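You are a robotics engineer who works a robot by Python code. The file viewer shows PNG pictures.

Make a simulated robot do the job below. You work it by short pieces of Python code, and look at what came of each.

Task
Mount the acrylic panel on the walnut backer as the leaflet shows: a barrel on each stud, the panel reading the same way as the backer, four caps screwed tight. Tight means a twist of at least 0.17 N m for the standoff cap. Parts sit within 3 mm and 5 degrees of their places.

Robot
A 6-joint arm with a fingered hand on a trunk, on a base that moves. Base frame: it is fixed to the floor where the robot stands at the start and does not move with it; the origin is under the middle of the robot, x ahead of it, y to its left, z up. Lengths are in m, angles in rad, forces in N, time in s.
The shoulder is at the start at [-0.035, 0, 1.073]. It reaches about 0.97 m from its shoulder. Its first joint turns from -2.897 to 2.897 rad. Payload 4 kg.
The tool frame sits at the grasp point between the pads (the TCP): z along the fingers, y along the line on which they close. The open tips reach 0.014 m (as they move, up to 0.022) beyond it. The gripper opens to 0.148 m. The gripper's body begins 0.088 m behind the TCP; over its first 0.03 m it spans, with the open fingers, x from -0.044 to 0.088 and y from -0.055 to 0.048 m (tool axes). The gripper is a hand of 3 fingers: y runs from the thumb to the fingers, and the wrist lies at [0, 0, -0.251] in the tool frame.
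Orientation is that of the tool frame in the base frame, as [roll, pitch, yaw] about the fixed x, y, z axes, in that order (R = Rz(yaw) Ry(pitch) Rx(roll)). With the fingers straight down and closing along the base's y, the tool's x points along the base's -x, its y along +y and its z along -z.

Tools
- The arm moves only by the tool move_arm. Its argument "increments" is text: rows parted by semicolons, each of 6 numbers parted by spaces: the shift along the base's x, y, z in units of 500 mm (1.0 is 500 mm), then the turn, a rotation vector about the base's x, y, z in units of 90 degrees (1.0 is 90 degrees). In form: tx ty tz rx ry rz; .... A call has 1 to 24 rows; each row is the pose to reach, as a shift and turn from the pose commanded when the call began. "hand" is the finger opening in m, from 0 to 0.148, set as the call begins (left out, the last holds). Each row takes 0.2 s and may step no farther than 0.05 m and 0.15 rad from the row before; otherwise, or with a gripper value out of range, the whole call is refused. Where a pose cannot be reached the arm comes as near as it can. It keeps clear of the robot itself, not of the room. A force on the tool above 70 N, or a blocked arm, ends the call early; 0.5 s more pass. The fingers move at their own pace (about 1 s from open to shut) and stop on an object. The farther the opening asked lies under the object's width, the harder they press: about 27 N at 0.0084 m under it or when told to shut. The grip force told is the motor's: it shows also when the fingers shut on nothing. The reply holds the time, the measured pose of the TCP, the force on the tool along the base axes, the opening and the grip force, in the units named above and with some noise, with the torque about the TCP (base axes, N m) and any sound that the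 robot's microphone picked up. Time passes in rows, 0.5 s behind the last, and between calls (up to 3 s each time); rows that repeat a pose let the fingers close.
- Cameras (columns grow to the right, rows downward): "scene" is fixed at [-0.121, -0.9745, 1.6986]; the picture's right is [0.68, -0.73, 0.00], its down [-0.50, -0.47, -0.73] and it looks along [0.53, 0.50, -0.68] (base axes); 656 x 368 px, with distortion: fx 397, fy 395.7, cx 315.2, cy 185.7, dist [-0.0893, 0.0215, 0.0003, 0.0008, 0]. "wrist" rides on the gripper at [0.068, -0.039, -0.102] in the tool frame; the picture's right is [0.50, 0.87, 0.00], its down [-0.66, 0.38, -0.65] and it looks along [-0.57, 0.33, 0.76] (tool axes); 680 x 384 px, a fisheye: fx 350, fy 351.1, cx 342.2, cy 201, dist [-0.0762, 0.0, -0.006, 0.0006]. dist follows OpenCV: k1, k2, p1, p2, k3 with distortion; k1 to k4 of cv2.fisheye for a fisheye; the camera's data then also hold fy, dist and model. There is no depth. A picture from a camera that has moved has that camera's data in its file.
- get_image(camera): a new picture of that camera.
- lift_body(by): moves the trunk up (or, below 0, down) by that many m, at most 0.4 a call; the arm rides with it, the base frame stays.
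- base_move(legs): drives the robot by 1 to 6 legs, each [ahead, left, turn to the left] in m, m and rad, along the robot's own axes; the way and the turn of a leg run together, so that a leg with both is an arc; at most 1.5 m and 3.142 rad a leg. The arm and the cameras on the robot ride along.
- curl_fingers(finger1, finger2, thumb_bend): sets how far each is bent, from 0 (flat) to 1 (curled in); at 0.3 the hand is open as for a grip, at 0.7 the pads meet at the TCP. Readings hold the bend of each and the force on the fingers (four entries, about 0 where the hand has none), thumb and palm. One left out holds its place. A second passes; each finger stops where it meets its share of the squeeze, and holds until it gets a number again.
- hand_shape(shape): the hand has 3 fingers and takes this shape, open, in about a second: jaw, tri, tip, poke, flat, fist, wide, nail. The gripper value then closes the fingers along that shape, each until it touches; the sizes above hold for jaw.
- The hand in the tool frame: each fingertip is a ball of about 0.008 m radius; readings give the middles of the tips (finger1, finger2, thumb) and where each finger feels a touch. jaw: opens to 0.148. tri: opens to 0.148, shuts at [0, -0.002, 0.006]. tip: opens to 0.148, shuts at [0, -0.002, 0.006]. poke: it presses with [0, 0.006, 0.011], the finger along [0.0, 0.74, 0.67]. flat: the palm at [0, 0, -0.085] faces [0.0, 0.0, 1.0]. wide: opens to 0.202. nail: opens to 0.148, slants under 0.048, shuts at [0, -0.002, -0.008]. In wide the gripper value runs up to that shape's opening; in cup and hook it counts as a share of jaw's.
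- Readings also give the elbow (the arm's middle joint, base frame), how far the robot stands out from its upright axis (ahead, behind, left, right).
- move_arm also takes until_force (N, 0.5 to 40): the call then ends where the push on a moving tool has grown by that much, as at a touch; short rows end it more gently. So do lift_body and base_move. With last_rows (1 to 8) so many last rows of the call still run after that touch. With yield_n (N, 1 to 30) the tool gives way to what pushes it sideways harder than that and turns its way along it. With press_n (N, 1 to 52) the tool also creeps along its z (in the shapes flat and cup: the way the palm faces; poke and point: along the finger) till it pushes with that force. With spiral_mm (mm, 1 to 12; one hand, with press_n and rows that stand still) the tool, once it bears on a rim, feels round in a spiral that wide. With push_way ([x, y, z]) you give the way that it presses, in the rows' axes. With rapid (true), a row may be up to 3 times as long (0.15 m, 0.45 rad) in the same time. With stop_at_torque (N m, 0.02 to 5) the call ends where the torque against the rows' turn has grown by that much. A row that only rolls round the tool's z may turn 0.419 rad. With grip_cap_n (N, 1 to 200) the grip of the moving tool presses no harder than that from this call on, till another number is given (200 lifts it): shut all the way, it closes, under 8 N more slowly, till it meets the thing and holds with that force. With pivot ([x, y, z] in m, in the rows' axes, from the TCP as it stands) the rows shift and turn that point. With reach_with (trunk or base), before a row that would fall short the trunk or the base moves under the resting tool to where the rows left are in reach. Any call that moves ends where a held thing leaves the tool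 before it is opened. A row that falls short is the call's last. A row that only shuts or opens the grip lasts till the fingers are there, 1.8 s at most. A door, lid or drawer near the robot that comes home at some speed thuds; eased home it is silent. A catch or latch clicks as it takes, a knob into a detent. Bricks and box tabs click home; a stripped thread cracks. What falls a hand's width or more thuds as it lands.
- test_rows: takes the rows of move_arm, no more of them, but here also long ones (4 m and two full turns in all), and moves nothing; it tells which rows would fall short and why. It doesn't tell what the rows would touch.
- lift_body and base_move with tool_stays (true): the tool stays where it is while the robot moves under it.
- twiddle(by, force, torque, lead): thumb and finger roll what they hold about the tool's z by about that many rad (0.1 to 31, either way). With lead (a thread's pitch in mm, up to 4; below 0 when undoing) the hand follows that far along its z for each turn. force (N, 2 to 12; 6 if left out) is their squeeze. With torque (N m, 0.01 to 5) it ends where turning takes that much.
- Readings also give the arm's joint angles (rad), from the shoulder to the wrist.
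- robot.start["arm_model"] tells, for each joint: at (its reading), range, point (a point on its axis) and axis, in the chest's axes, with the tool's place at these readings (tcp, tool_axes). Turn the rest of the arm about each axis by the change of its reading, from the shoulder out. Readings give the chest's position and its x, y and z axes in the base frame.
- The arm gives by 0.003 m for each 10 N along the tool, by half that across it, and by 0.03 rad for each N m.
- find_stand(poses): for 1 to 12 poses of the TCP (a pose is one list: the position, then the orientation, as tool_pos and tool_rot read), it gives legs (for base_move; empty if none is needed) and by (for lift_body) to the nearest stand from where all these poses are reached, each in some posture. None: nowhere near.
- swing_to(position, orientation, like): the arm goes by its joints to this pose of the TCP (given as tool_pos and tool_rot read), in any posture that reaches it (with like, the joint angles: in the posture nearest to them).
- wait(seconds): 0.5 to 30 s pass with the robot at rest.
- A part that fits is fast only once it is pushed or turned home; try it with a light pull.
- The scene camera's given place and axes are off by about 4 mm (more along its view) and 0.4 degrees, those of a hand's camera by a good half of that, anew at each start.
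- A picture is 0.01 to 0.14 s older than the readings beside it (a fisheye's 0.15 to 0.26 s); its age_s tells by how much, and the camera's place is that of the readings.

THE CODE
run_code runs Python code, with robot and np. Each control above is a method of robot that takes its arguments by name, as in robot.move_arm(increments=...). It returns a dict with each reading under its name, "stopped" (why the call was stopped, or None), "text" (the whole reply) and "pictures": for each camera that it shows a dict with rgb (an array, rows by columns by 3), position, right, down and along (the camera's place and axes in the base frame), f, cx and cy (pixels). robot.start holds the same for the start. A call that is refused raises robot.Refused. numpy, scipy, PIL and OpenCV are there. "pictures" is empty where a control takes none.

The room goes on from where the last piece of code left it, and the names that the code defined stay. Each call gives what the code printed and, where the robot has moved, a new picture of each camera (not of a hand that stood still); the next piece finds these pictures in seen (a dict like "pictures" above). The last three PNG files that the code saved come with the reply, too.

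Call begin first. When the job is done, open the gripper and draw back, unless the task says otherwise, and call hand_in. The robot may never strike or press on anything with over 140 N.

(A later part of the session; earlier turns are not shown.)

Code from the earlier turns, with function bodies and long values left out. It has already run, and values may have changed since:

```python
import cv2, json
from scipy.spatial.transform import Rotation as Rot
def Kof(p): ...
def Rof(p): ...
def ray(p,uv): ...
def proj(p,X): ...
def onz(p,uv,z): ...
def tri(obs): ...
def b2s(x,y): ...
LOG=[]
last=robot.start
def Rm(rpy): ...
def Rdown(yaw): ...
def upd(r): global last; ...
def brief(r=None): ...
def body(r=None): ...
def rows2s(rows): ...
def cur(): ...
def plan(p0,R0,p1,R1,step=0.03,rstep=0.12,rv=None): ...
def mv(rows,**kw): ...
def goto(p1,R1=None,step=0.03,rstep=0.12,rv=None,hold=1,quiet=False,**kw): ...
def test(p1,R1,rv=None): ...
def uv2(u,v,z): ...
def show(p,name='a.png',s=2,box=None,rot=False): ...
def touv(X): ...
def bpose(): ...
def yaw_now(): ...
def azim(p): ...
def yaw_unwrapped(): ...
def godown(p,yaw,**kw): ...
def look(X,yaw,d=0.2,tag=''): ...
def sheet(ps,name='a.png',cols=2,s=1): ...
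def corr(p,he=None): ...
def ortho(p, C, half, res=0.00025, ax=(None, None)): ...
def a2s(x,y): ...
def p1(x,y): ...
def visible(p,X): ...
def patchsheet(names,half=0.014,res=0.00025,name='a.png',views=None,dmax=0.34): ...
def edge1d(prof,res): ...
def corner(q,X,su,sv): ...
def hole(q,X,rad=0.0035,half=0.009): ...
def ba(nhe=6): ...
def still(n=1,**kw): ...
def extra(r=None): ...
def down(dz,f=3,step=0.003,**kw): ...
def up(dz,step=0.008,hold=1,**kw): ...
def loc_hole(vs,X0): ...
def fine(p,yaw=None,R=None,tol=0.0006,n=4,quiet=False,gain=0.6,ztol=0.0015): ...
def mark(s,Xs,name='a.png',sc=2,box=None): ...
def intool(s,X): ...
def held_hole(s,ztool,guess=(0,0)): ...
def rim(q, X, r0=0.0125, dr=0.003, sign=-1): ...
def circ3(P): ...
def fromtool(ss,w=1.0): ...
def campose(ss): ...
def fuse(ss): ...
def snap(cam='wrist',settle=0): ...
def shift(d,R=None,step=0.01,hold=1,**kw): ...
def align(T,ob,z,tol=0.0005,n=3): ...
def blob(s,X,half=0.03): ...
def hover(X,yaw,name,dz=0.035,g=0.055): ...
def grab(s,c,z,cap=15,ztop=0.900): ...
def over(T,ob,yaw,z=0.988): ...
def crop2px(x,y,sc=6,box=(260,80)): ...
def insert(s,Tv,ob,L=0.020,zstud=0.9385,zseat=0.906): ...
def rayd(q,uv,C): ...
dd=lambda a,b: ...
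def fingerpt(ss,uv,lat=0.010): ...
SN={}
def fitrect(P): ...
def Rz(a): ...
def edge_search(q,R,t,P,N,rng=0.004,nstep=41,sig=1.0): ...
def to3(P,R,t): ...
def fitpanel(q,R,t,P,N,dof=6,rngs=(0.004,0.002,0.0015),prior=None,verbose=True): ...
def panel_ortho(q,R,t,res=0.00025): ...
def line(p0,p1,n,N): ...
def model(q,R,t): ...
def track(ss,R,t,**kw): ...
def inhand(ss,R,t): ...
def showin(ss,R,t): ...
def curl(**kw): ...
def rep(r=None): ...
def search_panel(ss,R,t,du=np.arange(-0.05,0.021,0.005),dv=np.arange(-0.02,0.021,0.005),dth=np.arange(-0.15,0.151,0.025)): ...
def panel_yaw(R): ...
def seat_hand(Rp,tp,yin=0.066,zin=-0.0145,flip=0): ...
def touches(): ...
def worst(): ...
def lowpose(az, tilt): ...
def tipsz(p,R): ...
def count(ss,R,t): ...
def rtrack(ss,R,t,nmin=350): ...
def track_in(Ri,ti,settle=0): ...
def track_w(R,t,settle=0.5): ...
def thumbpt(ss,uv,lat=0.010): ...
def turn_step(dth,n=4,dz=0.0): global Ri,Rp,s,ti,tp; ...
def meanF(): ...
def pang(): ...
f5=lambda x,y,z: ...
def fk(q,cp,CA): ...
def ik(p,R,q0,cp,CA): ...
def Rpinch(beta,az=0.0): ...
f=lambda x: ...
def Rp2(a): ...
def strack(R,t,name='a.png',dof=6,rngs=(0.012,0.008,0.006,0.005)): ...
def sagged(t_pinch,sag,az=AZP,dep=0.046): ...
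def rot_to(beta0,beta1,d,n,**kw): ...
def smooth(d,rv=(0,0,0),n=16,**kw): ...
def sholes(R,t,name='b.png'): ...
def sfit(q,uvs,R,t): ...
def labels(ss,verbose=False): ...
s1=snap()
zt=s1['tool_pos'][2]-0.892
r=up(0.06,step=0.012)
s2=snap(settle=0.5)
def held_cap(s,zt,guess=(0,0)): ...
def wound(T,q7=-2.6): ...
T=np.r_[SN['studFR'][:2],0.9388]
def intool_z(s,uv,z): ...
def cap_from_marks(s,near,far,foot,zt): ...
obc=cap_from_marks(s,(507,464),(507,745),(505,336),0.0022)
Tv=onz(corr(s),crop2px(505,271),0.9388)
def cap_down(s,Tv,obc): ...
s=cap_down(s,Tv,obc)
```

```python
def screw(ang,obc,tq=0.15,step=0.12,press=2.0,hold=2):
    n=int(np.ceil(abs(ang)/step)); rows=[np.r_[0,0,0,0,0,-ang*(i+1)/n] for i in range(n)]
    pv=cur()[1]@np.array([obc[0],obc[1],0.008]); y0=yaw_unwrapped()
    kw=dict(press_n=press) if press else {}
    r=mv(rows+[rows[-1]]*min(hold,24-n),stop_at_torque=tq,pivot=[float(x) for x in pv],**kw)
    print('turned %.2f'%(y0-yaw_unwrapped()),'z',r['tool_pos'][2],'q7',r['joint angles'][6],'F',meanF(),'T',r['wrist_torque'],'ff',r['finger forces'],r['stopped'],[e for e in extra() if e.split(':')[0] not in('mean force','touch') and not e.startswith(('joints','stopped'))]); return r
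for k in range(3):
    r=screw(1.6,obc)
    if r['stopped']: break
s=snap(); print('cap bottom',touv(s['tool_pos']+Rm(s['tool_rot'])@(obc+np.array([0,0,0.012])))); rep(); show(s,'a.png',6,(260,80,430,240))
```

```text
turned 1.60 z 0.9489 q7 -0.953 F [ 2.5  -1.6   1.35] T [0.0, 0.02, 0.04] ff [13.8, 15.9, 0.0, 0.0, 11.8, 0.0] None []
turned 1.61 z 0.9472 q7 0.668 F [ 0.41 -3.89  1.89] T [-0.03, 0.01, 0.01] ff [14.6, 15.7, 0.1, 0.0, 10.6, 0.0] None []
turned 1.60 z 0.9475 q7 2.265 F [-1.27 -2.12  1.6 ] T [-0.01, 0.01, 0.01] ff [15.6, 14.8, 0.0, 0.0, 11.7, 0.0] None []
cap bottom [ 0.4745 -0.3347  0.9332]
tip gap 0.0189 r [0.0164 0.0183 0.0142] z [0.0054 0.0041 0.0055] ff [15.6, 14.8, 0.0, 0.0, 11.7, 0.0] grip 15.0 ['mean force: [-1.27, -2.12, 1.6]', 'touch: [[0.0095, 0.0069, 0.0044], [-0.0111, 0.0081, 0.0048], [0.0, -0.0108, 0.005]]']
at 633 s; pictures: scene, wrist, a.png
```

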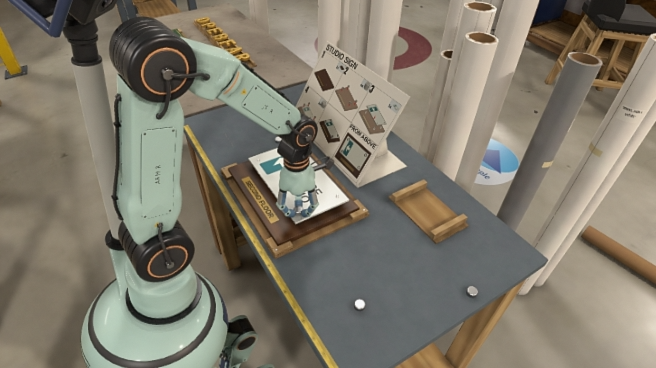

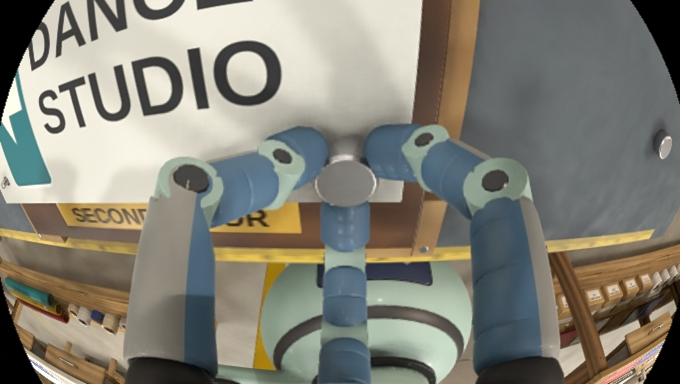

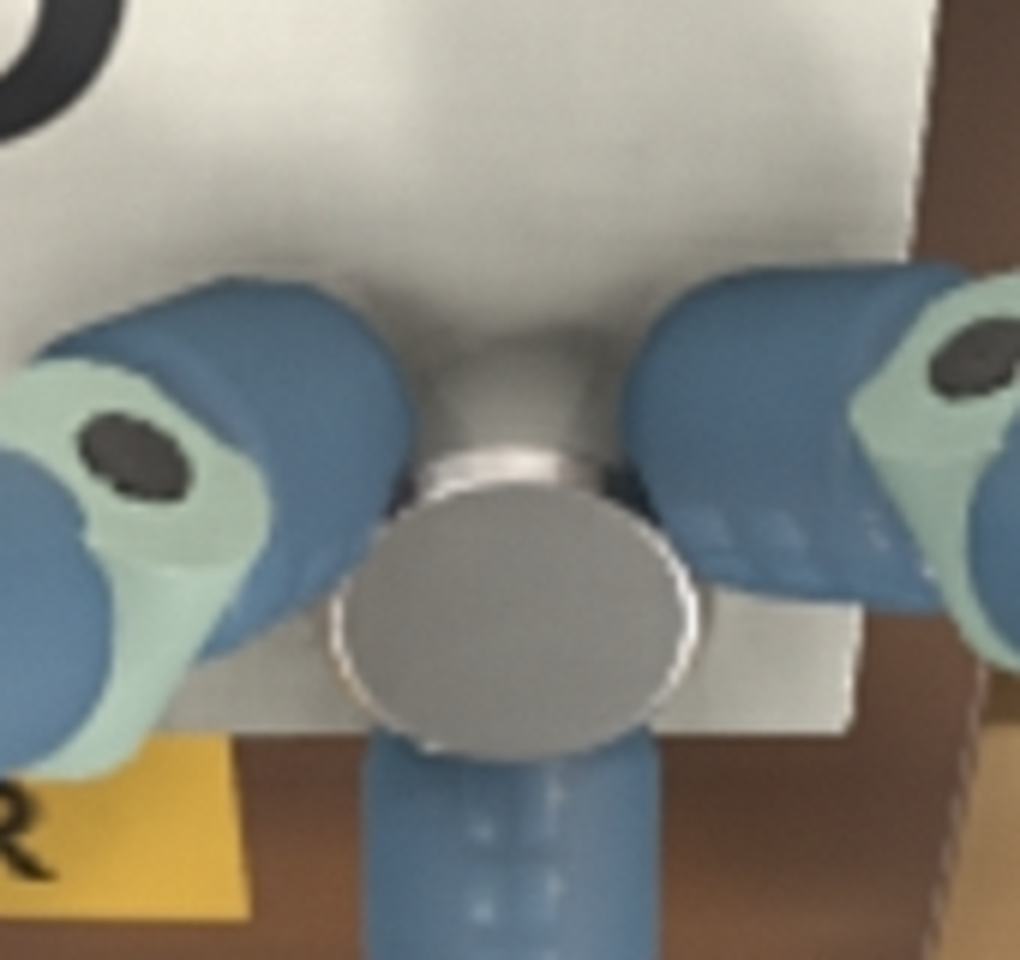

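```python
def rewind(T,z,q7=-2.7,g=0.036):
    still(2,hand=g)
    y=wound(T,q7); p0=cur()[0]; dy=y-yaw_unwrapped(); n=int(np.ceil(abs(dy)/0.3))
    up(0.002,hold=0)
    r=mv([np.r_[0,0,0,0,0,dy*(i+1)/n] for i in range(n)])
    s=snap(settle=0.5)
    rv=Rot.from_matrix(Rdown(y)@Rm(s['tool_rot']).T).as_rotvec(); rv[2]=0
    if np.linalg.norm(rv)<0.008: rv*=0
    row=np.r_[np.r_[T[:2],z]-s['tool_pos'],rv]; mv([row/2,row,row])
    return snap(settle=0.5)
def cap_z(s,T,far=None):
    """height of the cap's top from the far edge of its top face, the cap being on the stud at T"""
    q=corr(s); hd=np.r_[q['along'][:2],0]; hd/=np.linalg.norm(hd); best=[]
    g=cv2.GaussianBlur(s['rgb'].astype(np.float32).mean(2),(0,0),0.6)
    a0=np.arctan2(hd[1],hd[0]); zs=np.arange(0.941,0.952,0.0001)
    for z in zs:
        an=a0+np.pi+np.linspace(-0.5,0.5,15); e=np.c_[np.cos(an),np.sin(an),0*an]
        # chamfer band on the near side: between (r 11, z) and (r 12.5, z-1.5)
        def val(r,dz): u=proj(q,np.r_[T[:2],z+dz]+r*e).astype(np.float32); return cv2.remap(g,u[:,:1],u[:,1:],1).mean()
        best.append(val(0.0121,-0.0011)-val(0.0125,-0.0024))
    return zs[int(np.argmax(best))]
TFR=uv2(0.4750,-0.3352,0.9388)
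s=rewind(TFR,0.948); print(touv(s['tool_pos']),'cap top',cap_z(s,TFR)); rep()
def ringmark(s,T,z,name='a.png'):
    an=np.linspace(0,2*np.pi,12,endpoint=False); return mark(s,list(np.r_[T[:2],z]+0.011*np.c_[np.cos(an),np.sin(an),0*an]),name,sc=6,box=(260,90,430,240))
ringmark(s,TFR,cap_z(s,TFR))
def regrip(cap=15):
    still(2,hand=0.029,grip_cap_n=cap); r=still(4,hand=0.0); c=circ3(r['fingertips'])[0]; print('grip centre',c*1000,'F',meanF(),r['finger forces'],touches()); return np.r_[c,0.002]
def stroke(obc,tq=0.15,press=0,step=0.13):
    while last['joint angles'][6]<2.5:
        r=screw(min(2.6,2.75-last['joint angles'][6]),obc,tq=tq,press=press,step=step)
        if r['stopped']: return True
    return False
obc=regrip(); done=stroke(obc)
```

```text
[ 0.4753 -0.3351  0.9486] cap top 0.9487999999999991
tip gap 0.0359 r [0.0251 0.0257 0.0265] z [0.0065 0.0059 0.0065] ff [0.1, 0.6, 0.0, 0.0, 0.3, 0.0] grip 0.1 ['mean force: [0.02, -0.2, 1.06]', 'touch: [-, [-0.0209, 0.0136, 0.0154], -]']
grip centre [-0.0326 -0.8585] F [-1.36  1.05  0.35] [10.3, 9.8, 0.0, 0.1, 9.6, 0.0] [[0.011, 0.0055, 0.0026], [-0.0111, 0.0059, 0.0029], [-0.0002, -0.0135, 0.0045]]
turned 2.60 z 0.9462 q7 -0.054 F [-2.13 -1.32 -0.11] T [-0.02, -0.02, 0.04] ff [9.4, 10.8, 0.0, 0.1, 11.0, 0.0] None []
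turned 2.60 z 0.9472 q7 2.543 F [1.14 2.28 0.22] T [-0.02, 0.05, 0.0] ff [9.4, 10.6, 0.1, 0.1, 10.4, 0.0] None []
at 652 s; pictures: scene, wrist, a.png
```

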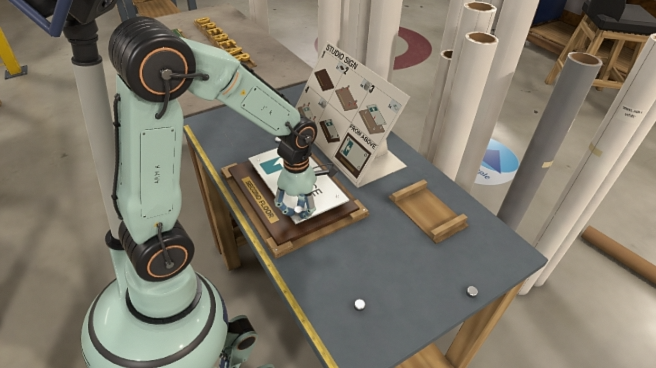

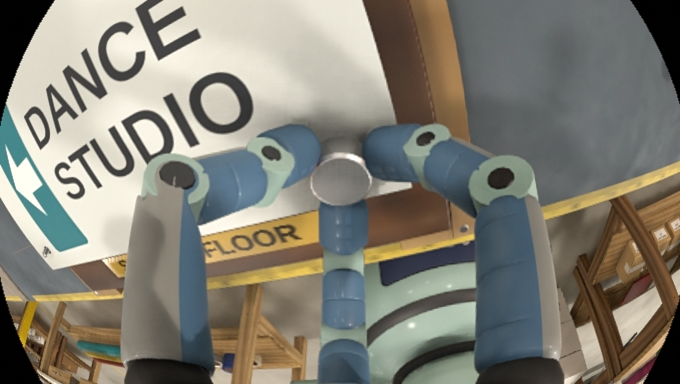

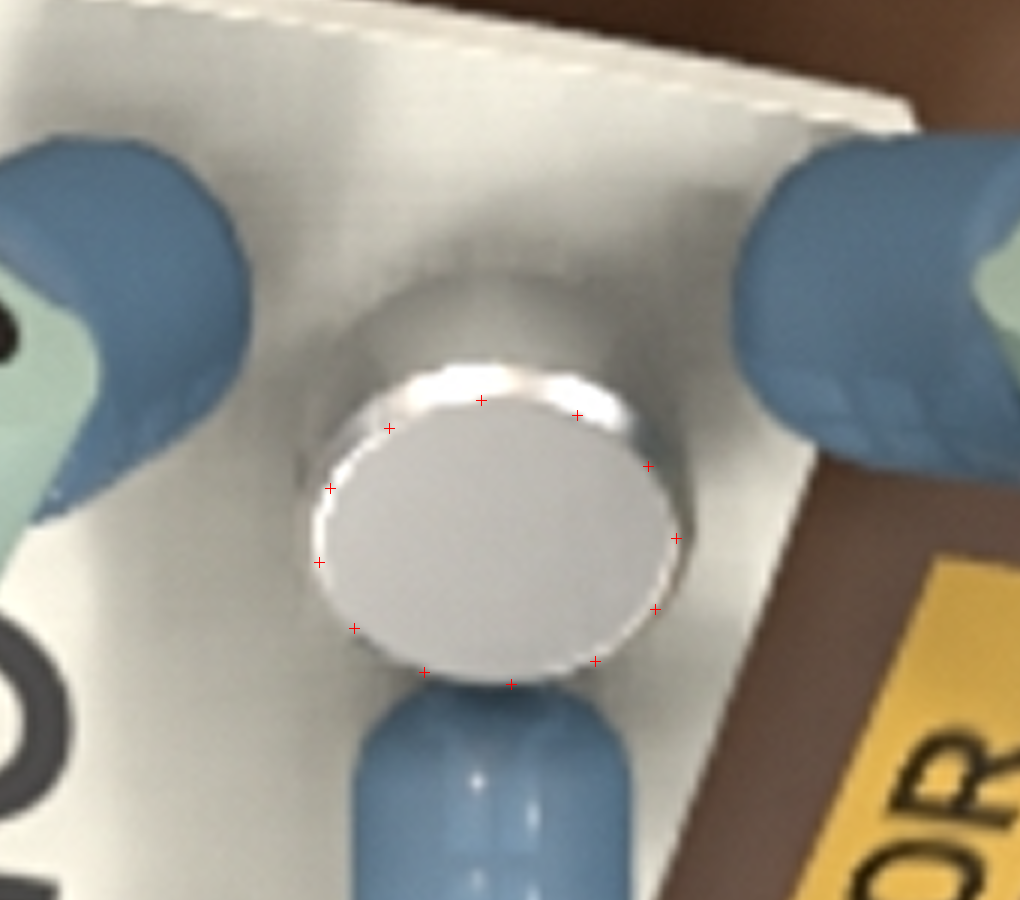

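```python
for k in range(3):
    s=rewind(TFR,0.9485); cz=cap_z(s,TFR); print('--- tool z',s['tool_pos'][2].round(4),'cap top',round(cz,4),'touch',touches())
    obc=regrip(); done=stroke(obc)
    if done: break
ringmark(s,TFR,cz);
```

```text
--- tool z 0.9481 cap top 0.9475 touch [None, None, None]
grip centre [-0.1166 -0.7636] F [-0.32  0.17  0.12] [10.3, 10.1, 0.1, 0.1, 10.4, 0.1] [[0.0099, 0.0055, 0.0039], [-0.0099, 0.0055, 0.0041], [0.0003, -0.0126, 0.0047]]
turned 2.60 z 0.9475 q7 -0.058 F [0.49 0.33 0.16] T [0.0, 0.02, -0.01] ff [10.3, 11.0, 0.0, 0.0, 11.6, 0.1] None []
turned 2.61 z 0.9479 q7 2.543 F [-1.93  1.79  0.49] T [0.01, 0.07, 0.0] ff [9.2, 11.6, 0.0, 0.0, 12.1, 0.1] None []
--- tool z 0.9497 cap top 0.9481 touch [None, None, None]
grip centre [-1.0188 -1.0433] F [-0.17 -0.42  0.14] [10.8, 11.3, 0.0, 0.0, 11.0, 0.0] [[0.0105, 0.0056, 0.004], [-0.0104, 0.0063, 0.0035], [-0.0009, -0.0125, 0.0037]]
turned 2.59 z 0.9484 q7 -0.054 F [-0.03 -0.19 -0.3 ] T [-0.04, 0.01, 0.01] ff [11.0, 11.9, 0.1, 0.0, 11.6, 0.0] None []
turned 2.61 z 0.9481 q7 2.538 F [-1.24  0.48  0.11] T [-0.02, -0.03, 0.01] ff [10.8, 11.9, 0.0, 0.0, 10.9, 0.0] None []
--- tool z 0.9487 cap top 0.9468 touch [None, None, None]
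grip centre [-0.3437 -0.3402] F [0.78 0.08 0.18] [12.4, 12.5, 0.0, 0.0, 14.7, 0.1] [[0.0108, 0.0057, 0.0055], [-0.0114, 0.0059, 0.0052], [-0.0004, -0.0141, 0.0062]]
turned 2.60 z 0.9492 q7 -0.049 F [-0.67 -4.66  0.56] T [-0.04, 0.03, 0.06] ff [12.0, 13.7, 0.0, 0.1, 14.5, 0.0] None []
turned 2.59 z 0.9488 q7 2.538 F [-1.83  2.27  0.3 ] T [-0.03, 0.0, 0.07] ff [13.4, 13.2, 0.0, 0.0, 13.2, 0.0] None []
at 710 s; pictures: scene, wrist, a.png
```

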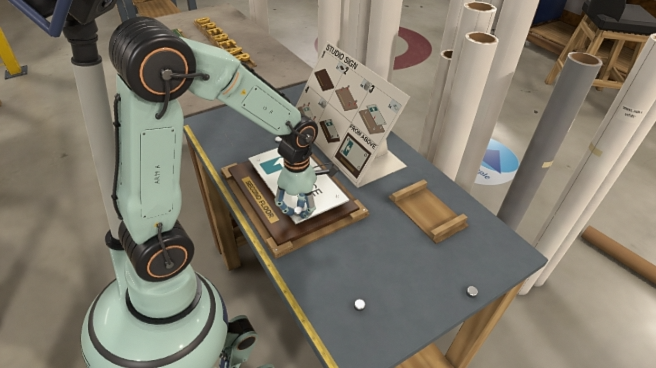

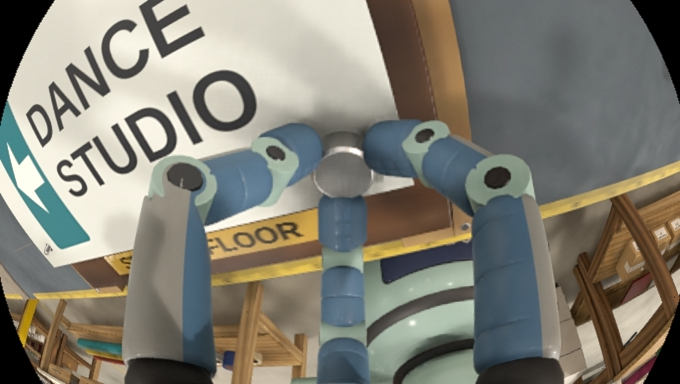

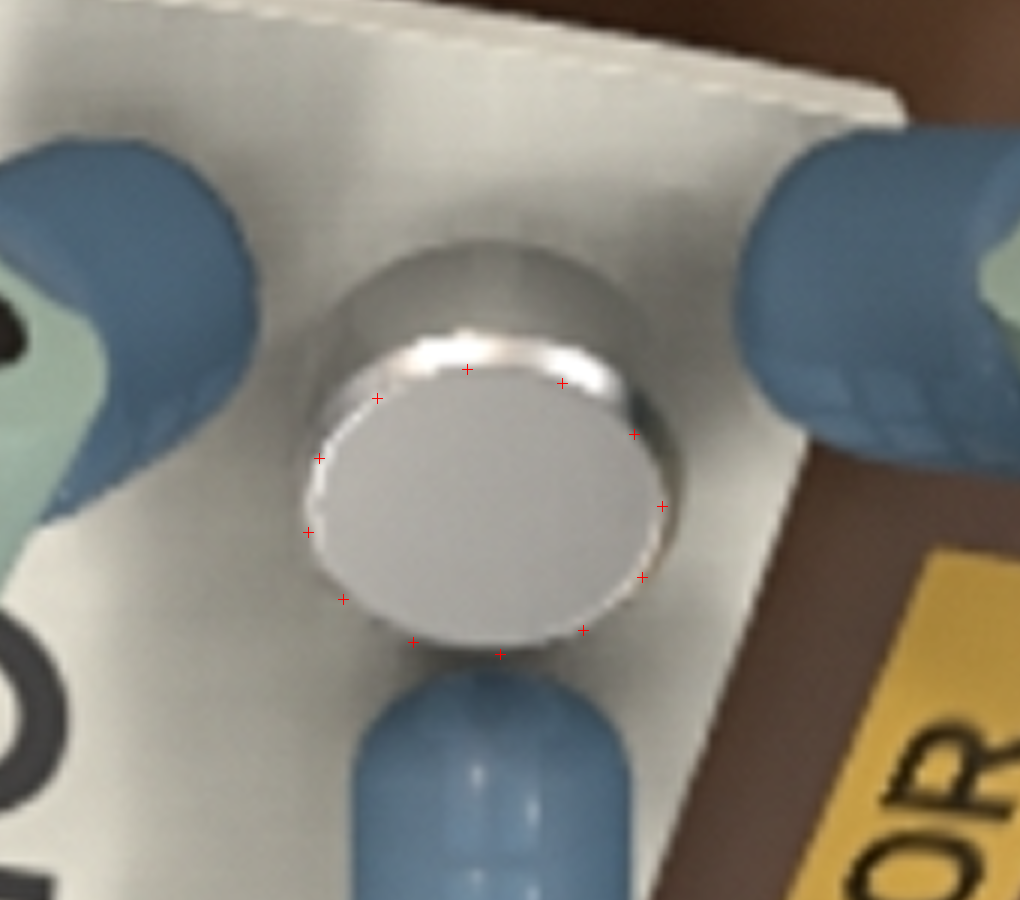

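```python
def touch_down():
    for i in range(6):
        if any(t_ is not None and t_[2]>0.012 for t_ in touches()): return True
        shift([0,0,-0.0006],hold=2)
    return False
for k in range(2):
    s=rewind(TFR,0.9485); cz=cap_z(s,TFR); print('--- tool z',s['tool_pos'][2].round(4),'cap top',round(cz,4)); print(touch_down(),last['tool_pos'][2],meanF())
    obc=regrip(20); done=stroke(obc,tq=0.12,step=0.11)
    if done: break
ringmark(s,TFR,cz);
def meanT(n=8):
    return np.mean([still(1)['wrist_torque'] for i in range(n)],0)
print(meanT()); rep()
```

```text
--- tool z 0.9497 cap top 0.9478
True 0.948 [ 0.2  -0.18  0.53]
grip centre [-0.4039  0.7378] F [-0.9  -0.06  0.37] [14.6, 14.8, 0.0, 0.0, 14.1, 0.0] [[0.0097, 0.0056, 0.0047], [-0.0114, 0.0062, 0.0046], [-0.0006, -0.0117, 0.0036]]
turned 2.60 z 0.9502 q7 -0.061 F [1.8 1.3 7.1] T [0.0, -0.02, 0.06] ff [4.0, 4.2, 0.0, 0.0, 2.0, 0.0] None []
turned 1.86 z 0.9518 q7 1.805 F [ 2.3 -2.7 10.2] T [-0.05, 0.04, 0.12] ff [14.7, 15.2, 0.0, 0.0, 11.3, 0.0] stopped in row 18: the torque grew by the amount asked; the commanded pose is now the measured one []
[-0.0513 -0.0037  0.0387]
tip gap 0.0275 r [0.0151 0.0168 0.0179] z [0.0035 0.0027 0.0038] ff [5.3, 5.3, 0.0, 0.1, 2.1, 0.0] grip 5.4 ['mean force: [-1.45, -2.67, 11.11]', 'touch: [[0.0101, 0.0054, 0.0069], [-0.0108, 0.0067, 0.0079], [-0.0001, -0.0133, 0.0079]]']
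at 737 s; pictures: scene, wrist, a.png
```

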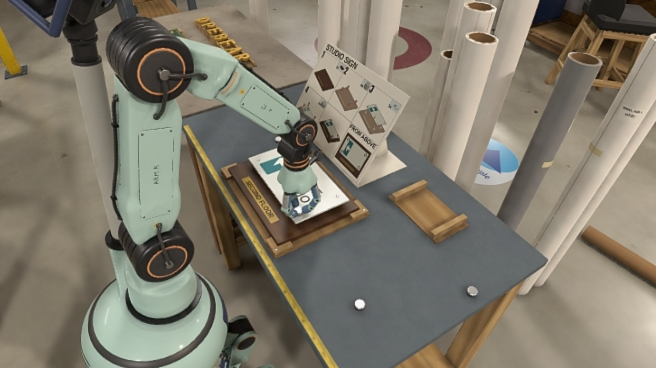

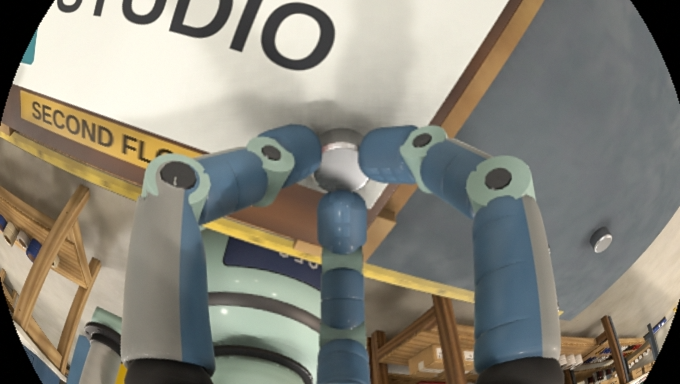

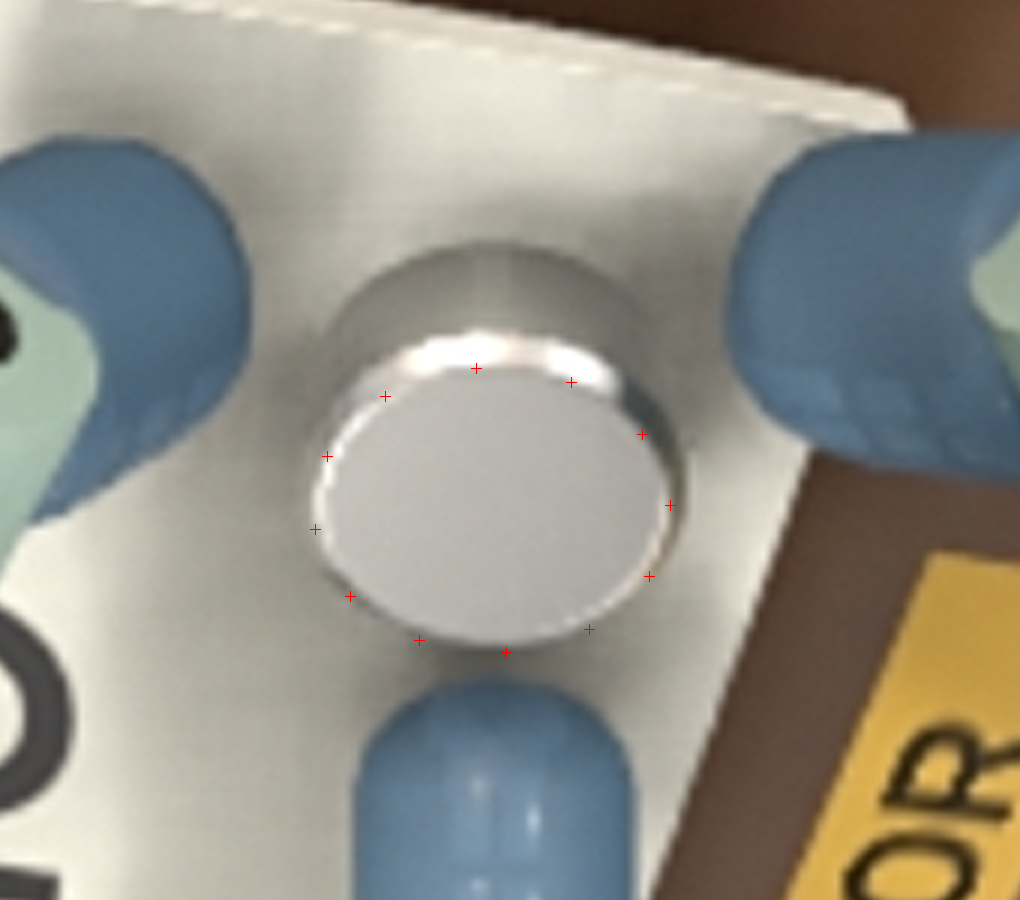

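```python
still(2,hand=0.036); brief()
s=rewind(TFR,0.949,q7=-2.0); 
def seat_tips(f=2.0):
    for i in range(8):
        r=still(3) if i==0 else shift([0,0,-0.0006],hold=3)
        if meanF()[2]>f: break
    print('tips down',last['tool_pos'][2],meanF(),touches())
seat_tips()
obc=regrip(18); rep()
r=screw(0.8,obc,tq=0.12,step=0.06,press=2.0); rep()
```

```text
t 739.5 pos [0.3596, -0.4577, 0.954] rot [-3.14, -0.001, -0.361] F [-0.6, 0.2, 1.3] T [0.0, -0.03, 0.0] gap 0.036 grip 0.1 stop None
tips down 0.9463 [-0.11  1.08  3.32] [None, [-0.0215, 0.0118, 0.0155], None]
grip centre [2.5967 1.9533] F [-2.87  2.69  3.34] [15.6, 13.1, 0.0, 0.0, 10.3, 0.1] [[0.0186, 0.0101, 0.0142], [-0.0116, 0.0057, 0.0035], [0.0001, -0.0129, 0.0031]]
tip gap 0.0311 r [0.0227 0.018  0.0174] z [0.005  0.0035 0.003 ] ff [15.6, 13.1, 0.0, 0.0, 10.3, 0.1] grip 18.0 ['mean force: [-2.87, 2.69, 3.34]', 'touch: [[0.0186, 0.0101, 0.0142], [-0.0116, 0.0057, 0.0035], [0.0001, -0.0129, 0.0031]]']
turned 0.33 z 0.9476 q7 -1.63 F [-0.9  2.7  1. ] T [0.0, 0.04, 0.2] ff [13.7, 14.7, 0.1, 0.0, 12.5, 0.0] stopped in row 7: the torque grew by the amount asked; the commanded pose is now the measured one []
tip gap 0.0283 r [0.0172 0.0181 0.0167] z [0.0034 0.0042 0.003 ] ff [13.7, 14.7, 0.1, 0.0, 12.5, 0.0] grip 17.9 ['touch: [[0.0106, 0.0057, 0.0038], [-0.0108, 0.0083, 0.0042], [-0.0004, -0.012, 0.003]]', 'stopped in row 7: the torque grew by the amount asked; the commanded pose is now the measured one']
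at 752 s; pictures: scene, wrist
```

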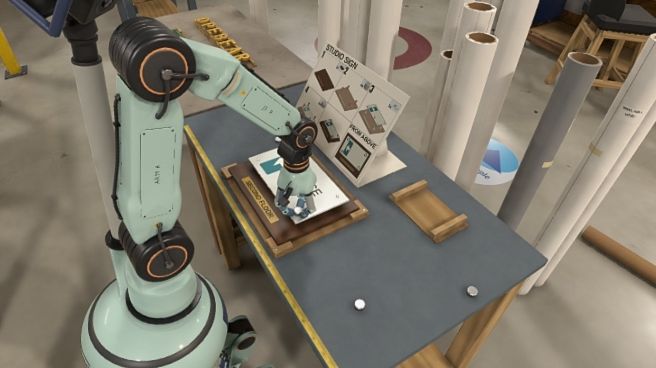

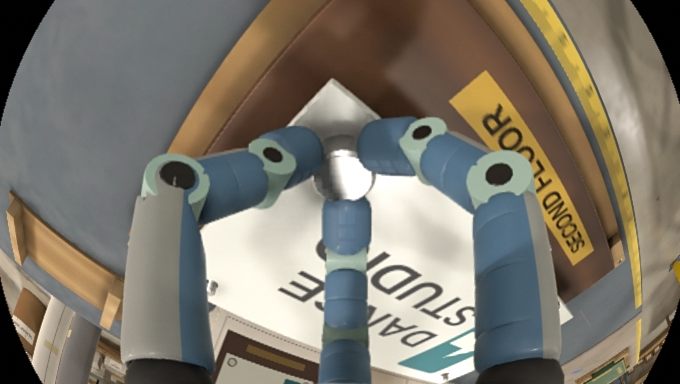

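```python
def tqinfo(n=4):
    rs=[still(1) for i in range(n)]; T_=np.array([r['wrist_torque'] for r in rs]); print('  Tz',T_[:,2],'mean',T_[:,2].mean().round(3),'F',meanF(),'ff',last['finger forces'],touches(),'yaw',round(yaw_unwrapped(),3)); return T_[:,2].mean()
print('zero:',np.mean([r['wrist_torque'][2] for r in LOG if r['gripper_force']<0.5 and abs(r['tool_rot'][0])>3.1 and abs(r['wrist_force'][2])<1]))
tqinfo()
obc=np.r_[circ3(last['fingertips'])[0],0.002]
for k in range(3):
    r=screw(0.06,obc,tq=0.15,step=0.03,press=0,hold=1); t_=tqinfo()
    if t_>0.23: break
```

```text
zero: -0.00028037383177570094
  Tz [0.22 0.08 0.03 0.05] mean 0.095 F [-5.99 -7.94  4.66] ff [14.6, 17.5, 0.0, 0.1, 11.7, 0.1] [[0.0091, 0.0077, 0.0046], [-0.0074, -0.0075, 0.0015], [-0.003, -0.009, 0.0015]] yaw 3.069
turned 0.05 z 0.9489 q7 -1.564 F [-4.9 -8.6  5.1] T [-0.06, -0.02, 0.06] ff [14.2, 17.2, 0.1, 0.0, 12.1, 0.1] None []
  Tz [0.03 0.04 0.04 0.04] mean 0.038 F [-4.79 -7.62  6.01] ff [13.9, 17.0, 0.0, 0.1, 12.5, 0.0] [[0.0087, 0.0073, 0.0047], [-0.0077, -0.0068, 0.0027], [-0.0026, -0.0085, 0.0021]] yaw 3.017
turned 0.06 z 0.949 q7 -1.518 F [-4.7 -8.   5. ] T [-0.06, 0.02, 0.09] ff [13.7, 15.2, 0.0, 0.0, 13.0, 0.0] None []
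  Tz [0.02 0.06 0.05 0.08] mean 0.053 F [-4.89 -8.12  6.12] ff [13.4, 14.6, 0.0, 0.1, 13.3, 0.0] [[0.0103, 0.0072, 0.0046], [-0.0069, -0.0081, 0.0017], [-0.003, -0.0091, 0.0018]] yaw 2.956
turned 0.06 z 0.9481 q7 -1.452 F [-6.3 -9.5  6.1] T [-0.05, 0.02, 0.05] ff [14.1, 0.0, 0.0, 0.0, 11.7, 0.0] None []
  Tz [0.07 0.01 0.1  0.09] mean 0.068 F [-5.93 -9.34  6.52] ff [14.1, 0.0, 0.0, 0.0, 11.9, 0.1] [[0.0102, 0.0076, 0.0051], None, [-0.0027, -0.0088, 0.0021]] yaw 2.897
at 761 s; pictures: scene, wrist
```

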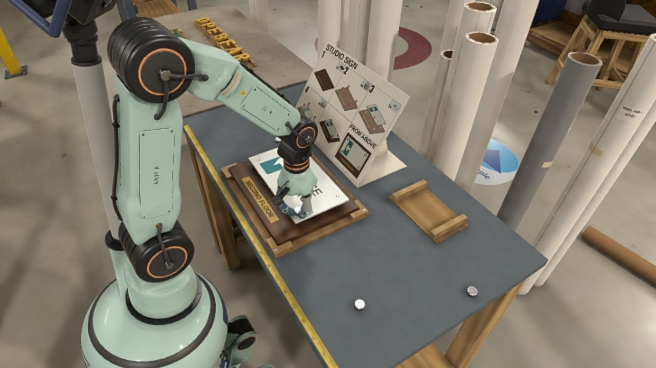

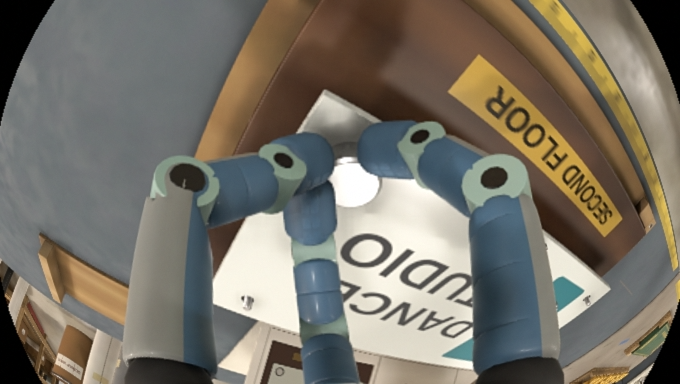

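```python
r=still(3,hand=0.036); rep(); print(r['fingertips'])
up(0.03,step=0.005); still(2,hand=0.06); rep(); print(last['fingertips'])
godown(np.r_[TFR[:2],0.975],2.33,quiet=True); sa,Rp,tp,Ri,ti=track_w(Rp2(0.0095),uv2(0.5339,-0.210,0.932))
show(sa,'a.png',6,(260,60,430,210))
```

```text
tip gap 0.037 r [0.0261 0.0261 0.0258] z [0.006  0.0057 0.0056] ff [0.0, 0.1, 0.0, 0.0, 0.1, 0.0] grip 0.1 ['mean force: [-1.05, -0.32, 1.2]']
[[0.0229, 0.0126, 0.006], [-0.0229, 0.0125, 0.0057], [-0.0001, -0.0258, 0.0056]]
tip gap 0.0602 r [0.0384 0.0379 0.0376] z [0.006  0.0063 0.0063] ff [0.1, 0.0, 0.0, 0.1, 0.0, 0.0] grip 0.1 ['mean force: [-0.18, 0.08, 0.17]']
[[0.0329, 0.0198, 0.006], [-0.0327, 0.0191, 0.0063], [0.0001, -0.0376, 0.0063]]
  panel n 631 t [ 0.5339 -0.2097  0.9323] rpy [ 0.0046 -0.0027 -3.1341]
  in hand t [ 11.5226 139.576   44.0268] rot [ 0.0043 -0.0087  2.6078]
at 768 s; pictures: scene, wrist, a.png
```

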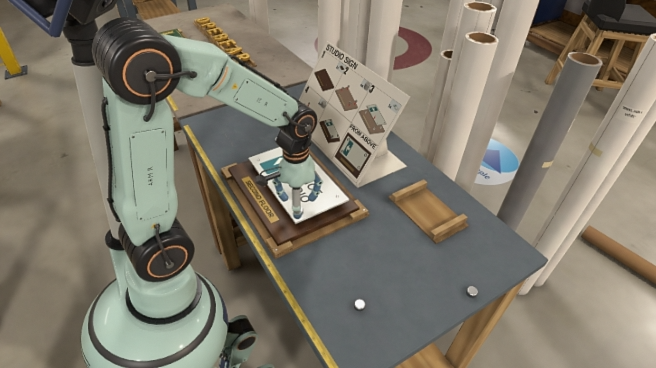

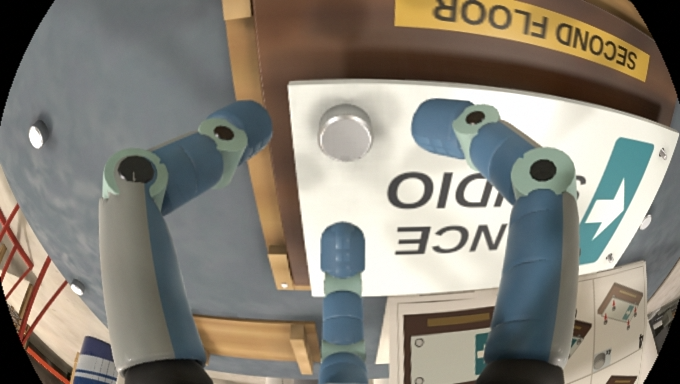

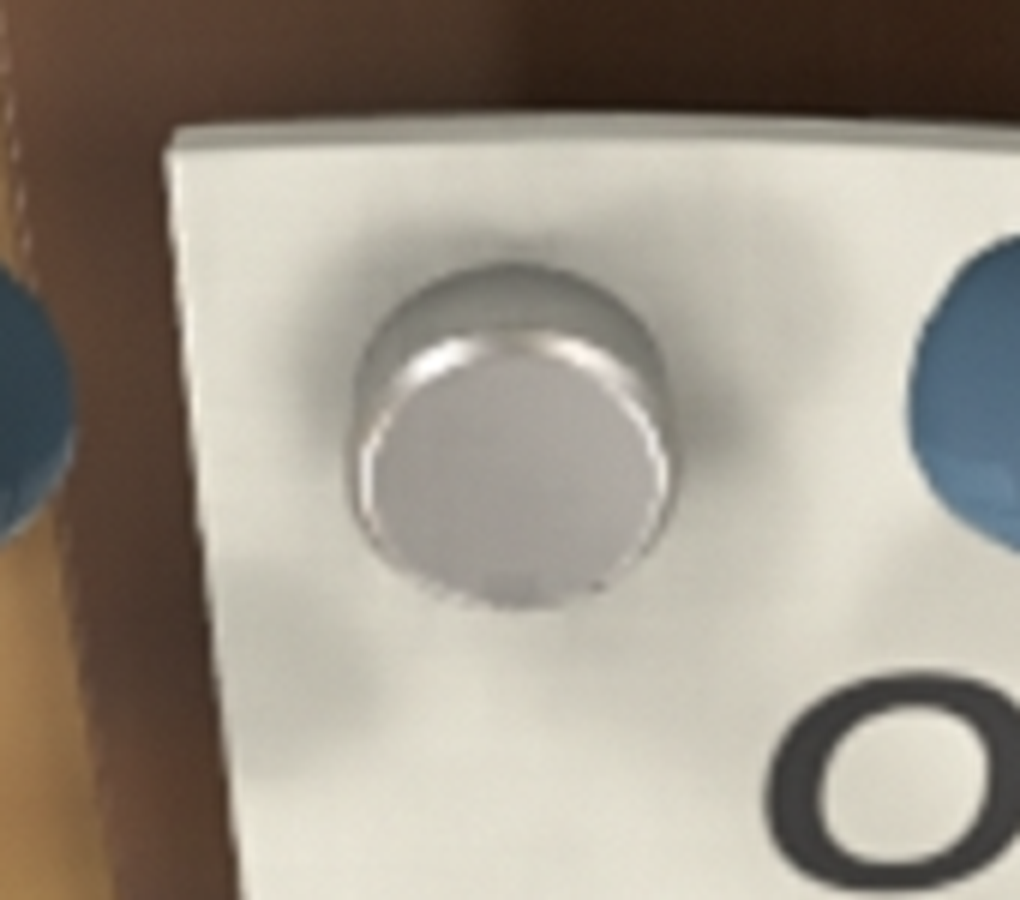

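```python
Ra,ta=Rp,tp
godown(np.r_[TFR[:2],0.975],2.33-np.pi,quiet=True); sb=snap(settle=0.6)
qb=corr(sb); 
def panel_rel(ss,R,t):
    q=corr(ss); q2=dict(q); q2['position']=R.T@(q['position']-t); M=R.T@Rof(q); q2['right'],q2['down'],q2['along']=M.T; return q2
Rb,tb=track(sb,Ra,ta,dof=3)
show(sb,'a.png',6,(260,60,430,210))
```

```text
n 691 med 0.35 t [ 0.5344 -0.2101  0.9323] rpy [ 0.0046 -0.0027 -3.13  ]
at 775 s; pictures: scene, wrist, a.png
```

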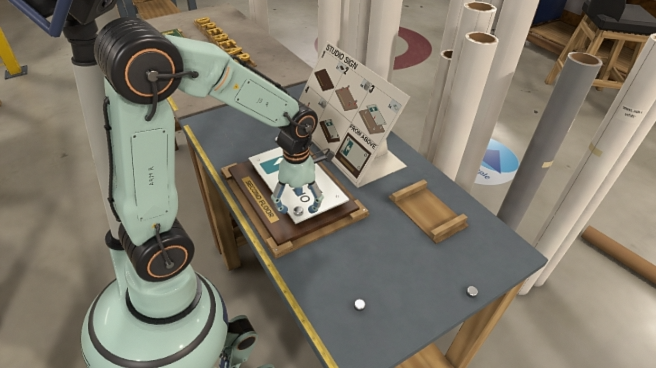

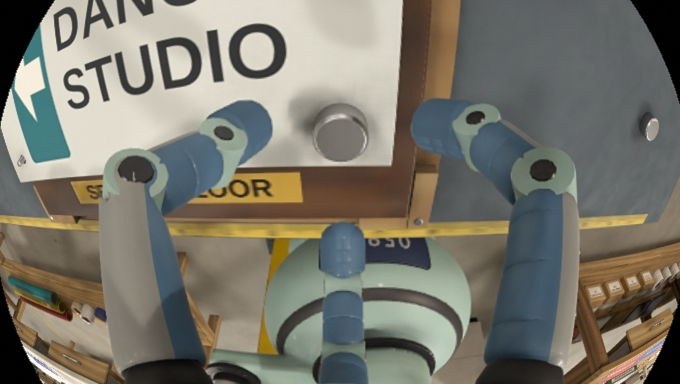

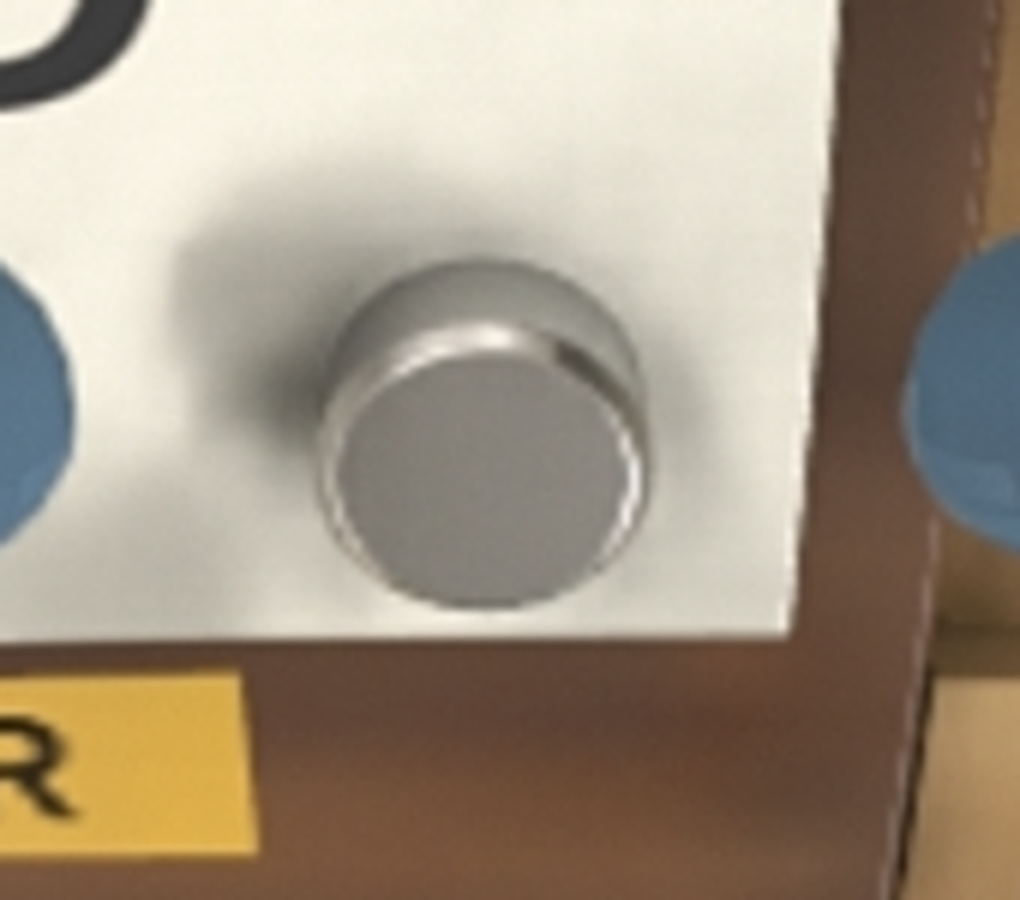

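```python
cp_=lambda x,y: crop2px(x,y,6,(260,60))
qa=corr(sa);qb=corr(sb)
def mid(q,a,b,z): return proj(q,(onz(q,cp_(*a),z)+onz(q,cp_(*b),z))/2)
Xc_,e1=tri([(qa,mid(qa,(516,354),(516,610),0.944)),(qb,mid(qb,(484,350),(484,609),0.944))])
Xk,e2=tri([(qa,cp_(166,157)),(qb,cp_(789,636))])
print(touv(Xc_),e1,touv(Xk),e2,'cap top above panel',(Xc_[2]-Xk[2])*1000)
```

```text
[ 0.4757 -0.335   0.9443] [array([-1.2,  0. ]), array([-1.2,  0. ])] [ 0.4535 -0.3608  0.9317] [array([-0.7,  0.1]), array([-0.6, -0.1])] cap top above panel 12.612323025834925
at 775 s; pictures: none, as the robot has not moved
```

```python
TFR=uv2(0.4752,-0.3352,0.9388)
def centre_on(T,yaw,z=0.950,g=0.034):
    still(1,hand=0.05)
    godown(np.r_[T[:2],0.962],yaw,quiet=True); s=snap(settle=0.5)
    still(1,hand=g)
    shift(np.r_[T[:2],z]-s['tool_pos'],step=0.004,until_force=4); s=snap(settle=0.5); print('centred',touv(s['tool_pos'])-touv(T)); return s
s=centre_on(TFR,wound(TFR,-1.2)); still(2,hand=0.029); seat_tips(0.8); rep()
r=upd(robot.twiddle(by=1.0,force=12,torque=0.24,lead=0.8)); print(r['text'])
```

```text
centred [ 0.0004 -0.0022  0.0113]
tips down 0.9477 [-0.11 -0.1   1.12] [None, None, None]
tip gap 0.0274 r [0.0222 0.022  0.0229] z [0.0054 0.0058 0.0064] ff [0.3, 0.3, 0.0, 0.1, 0.2, 0.0] grip 0.1 ['mean force: [-0.11, -0.1, 1.12]']
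t: 798.3
tool_pos: [0.3526, -0.4566, 0.95]
tool_rot: [-3.141, 0.001, 1.598]
wrist_force: [0.9, 0.3, -0.6]
mean force: [-1.2, 0.9, 0.84]
wrist_torque: [-0.02, 0.01, -0.01]
finger_gap: 0.0278
gripper_force: 0.0
shape: tip
bend: [0.62, 0.62, 0.63]
finger forces: [0.8, 0.3, 0.1, 0.0, 0.0, 0.0]
fingertips: [[0.0196, 0.011, 0.0058], [-0.0192, 0.0111, 0.0052], [0.0003, -0.0224, 0.0058]]
touch: [[0.0131, 0.0108, 0.0059], [-0.0125, 0.0101, 0.0053], -]
joint angles: [-0.133, -0.042, 0.0, 2.309, -0.037, 0.707, -0.154]
elbow: [0.1024, -0.4229, 1.4394]
trunk travel left (down, up): [-0.224, 0.092]
robot x, y, heading: [0.0513, -0.4125, -0.286]
stands out: [0.355, 0.303, 0.36, 0.26]
chest position: [-0.0101, -0.3927, 1.0781]
chest axes: [[0.9457, -0.2778, -0.1689], [0.2818, 0.9595, 0.0], [0.1621, -0.0476, 0.9856]]
fingers rolled: 0.995
strokes: 1
at 798 s; pictures: scene, wrist
```

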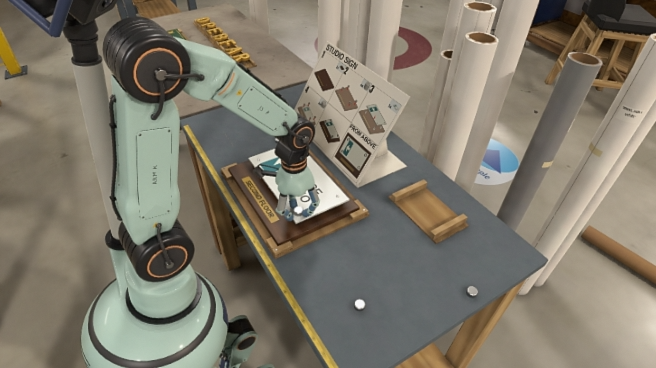

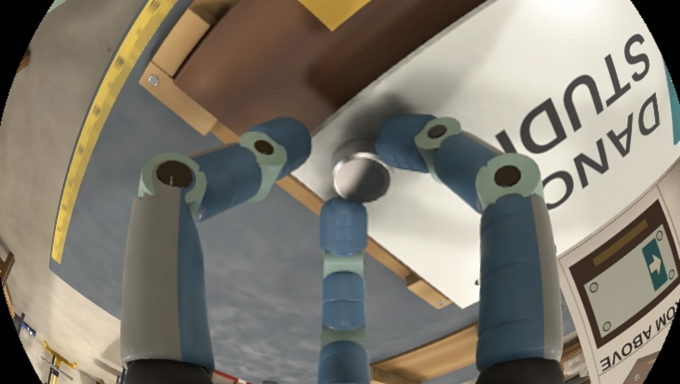

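```python
still(3,hand=0.045); rep()
up(0.03,step=0.008)
godown(np.r_[TFR[:2],0.98],wound(TFR,-1.0),quiet=True,hand=0.05)
s=snap(settle=0.6); brief()
ringmark(s,TFR,0.944,'a.png'); show(s,'b.png',1.5)
print(touv(s['tool_pos']),touv(TFR))
```

```text
tip gap 0.0441 r [0.0318 0.0309 0.0292] z [0.0059 0.0063 0.0067] ff [0.1, 0.0, 0.1, 0.0, 0.0, 0.0] grip 0.1 ['mean force: [0.14, 0.05, 0.03]']
t 803.3 pos [0.3609, -0.4581, 0.98] rot [-3.141, 0.0, 2.401] F [-0.8, 0.5, 0.5] T [0.04, 0.01, -0.01] gap 0.049 grip 0.1 stop None
[ 0.4762 -0.3367  0.9801] [ 0.4752 -0.3352  0.9388]
at 803 s; pictures: scene, wrist, a.png, b.png
```

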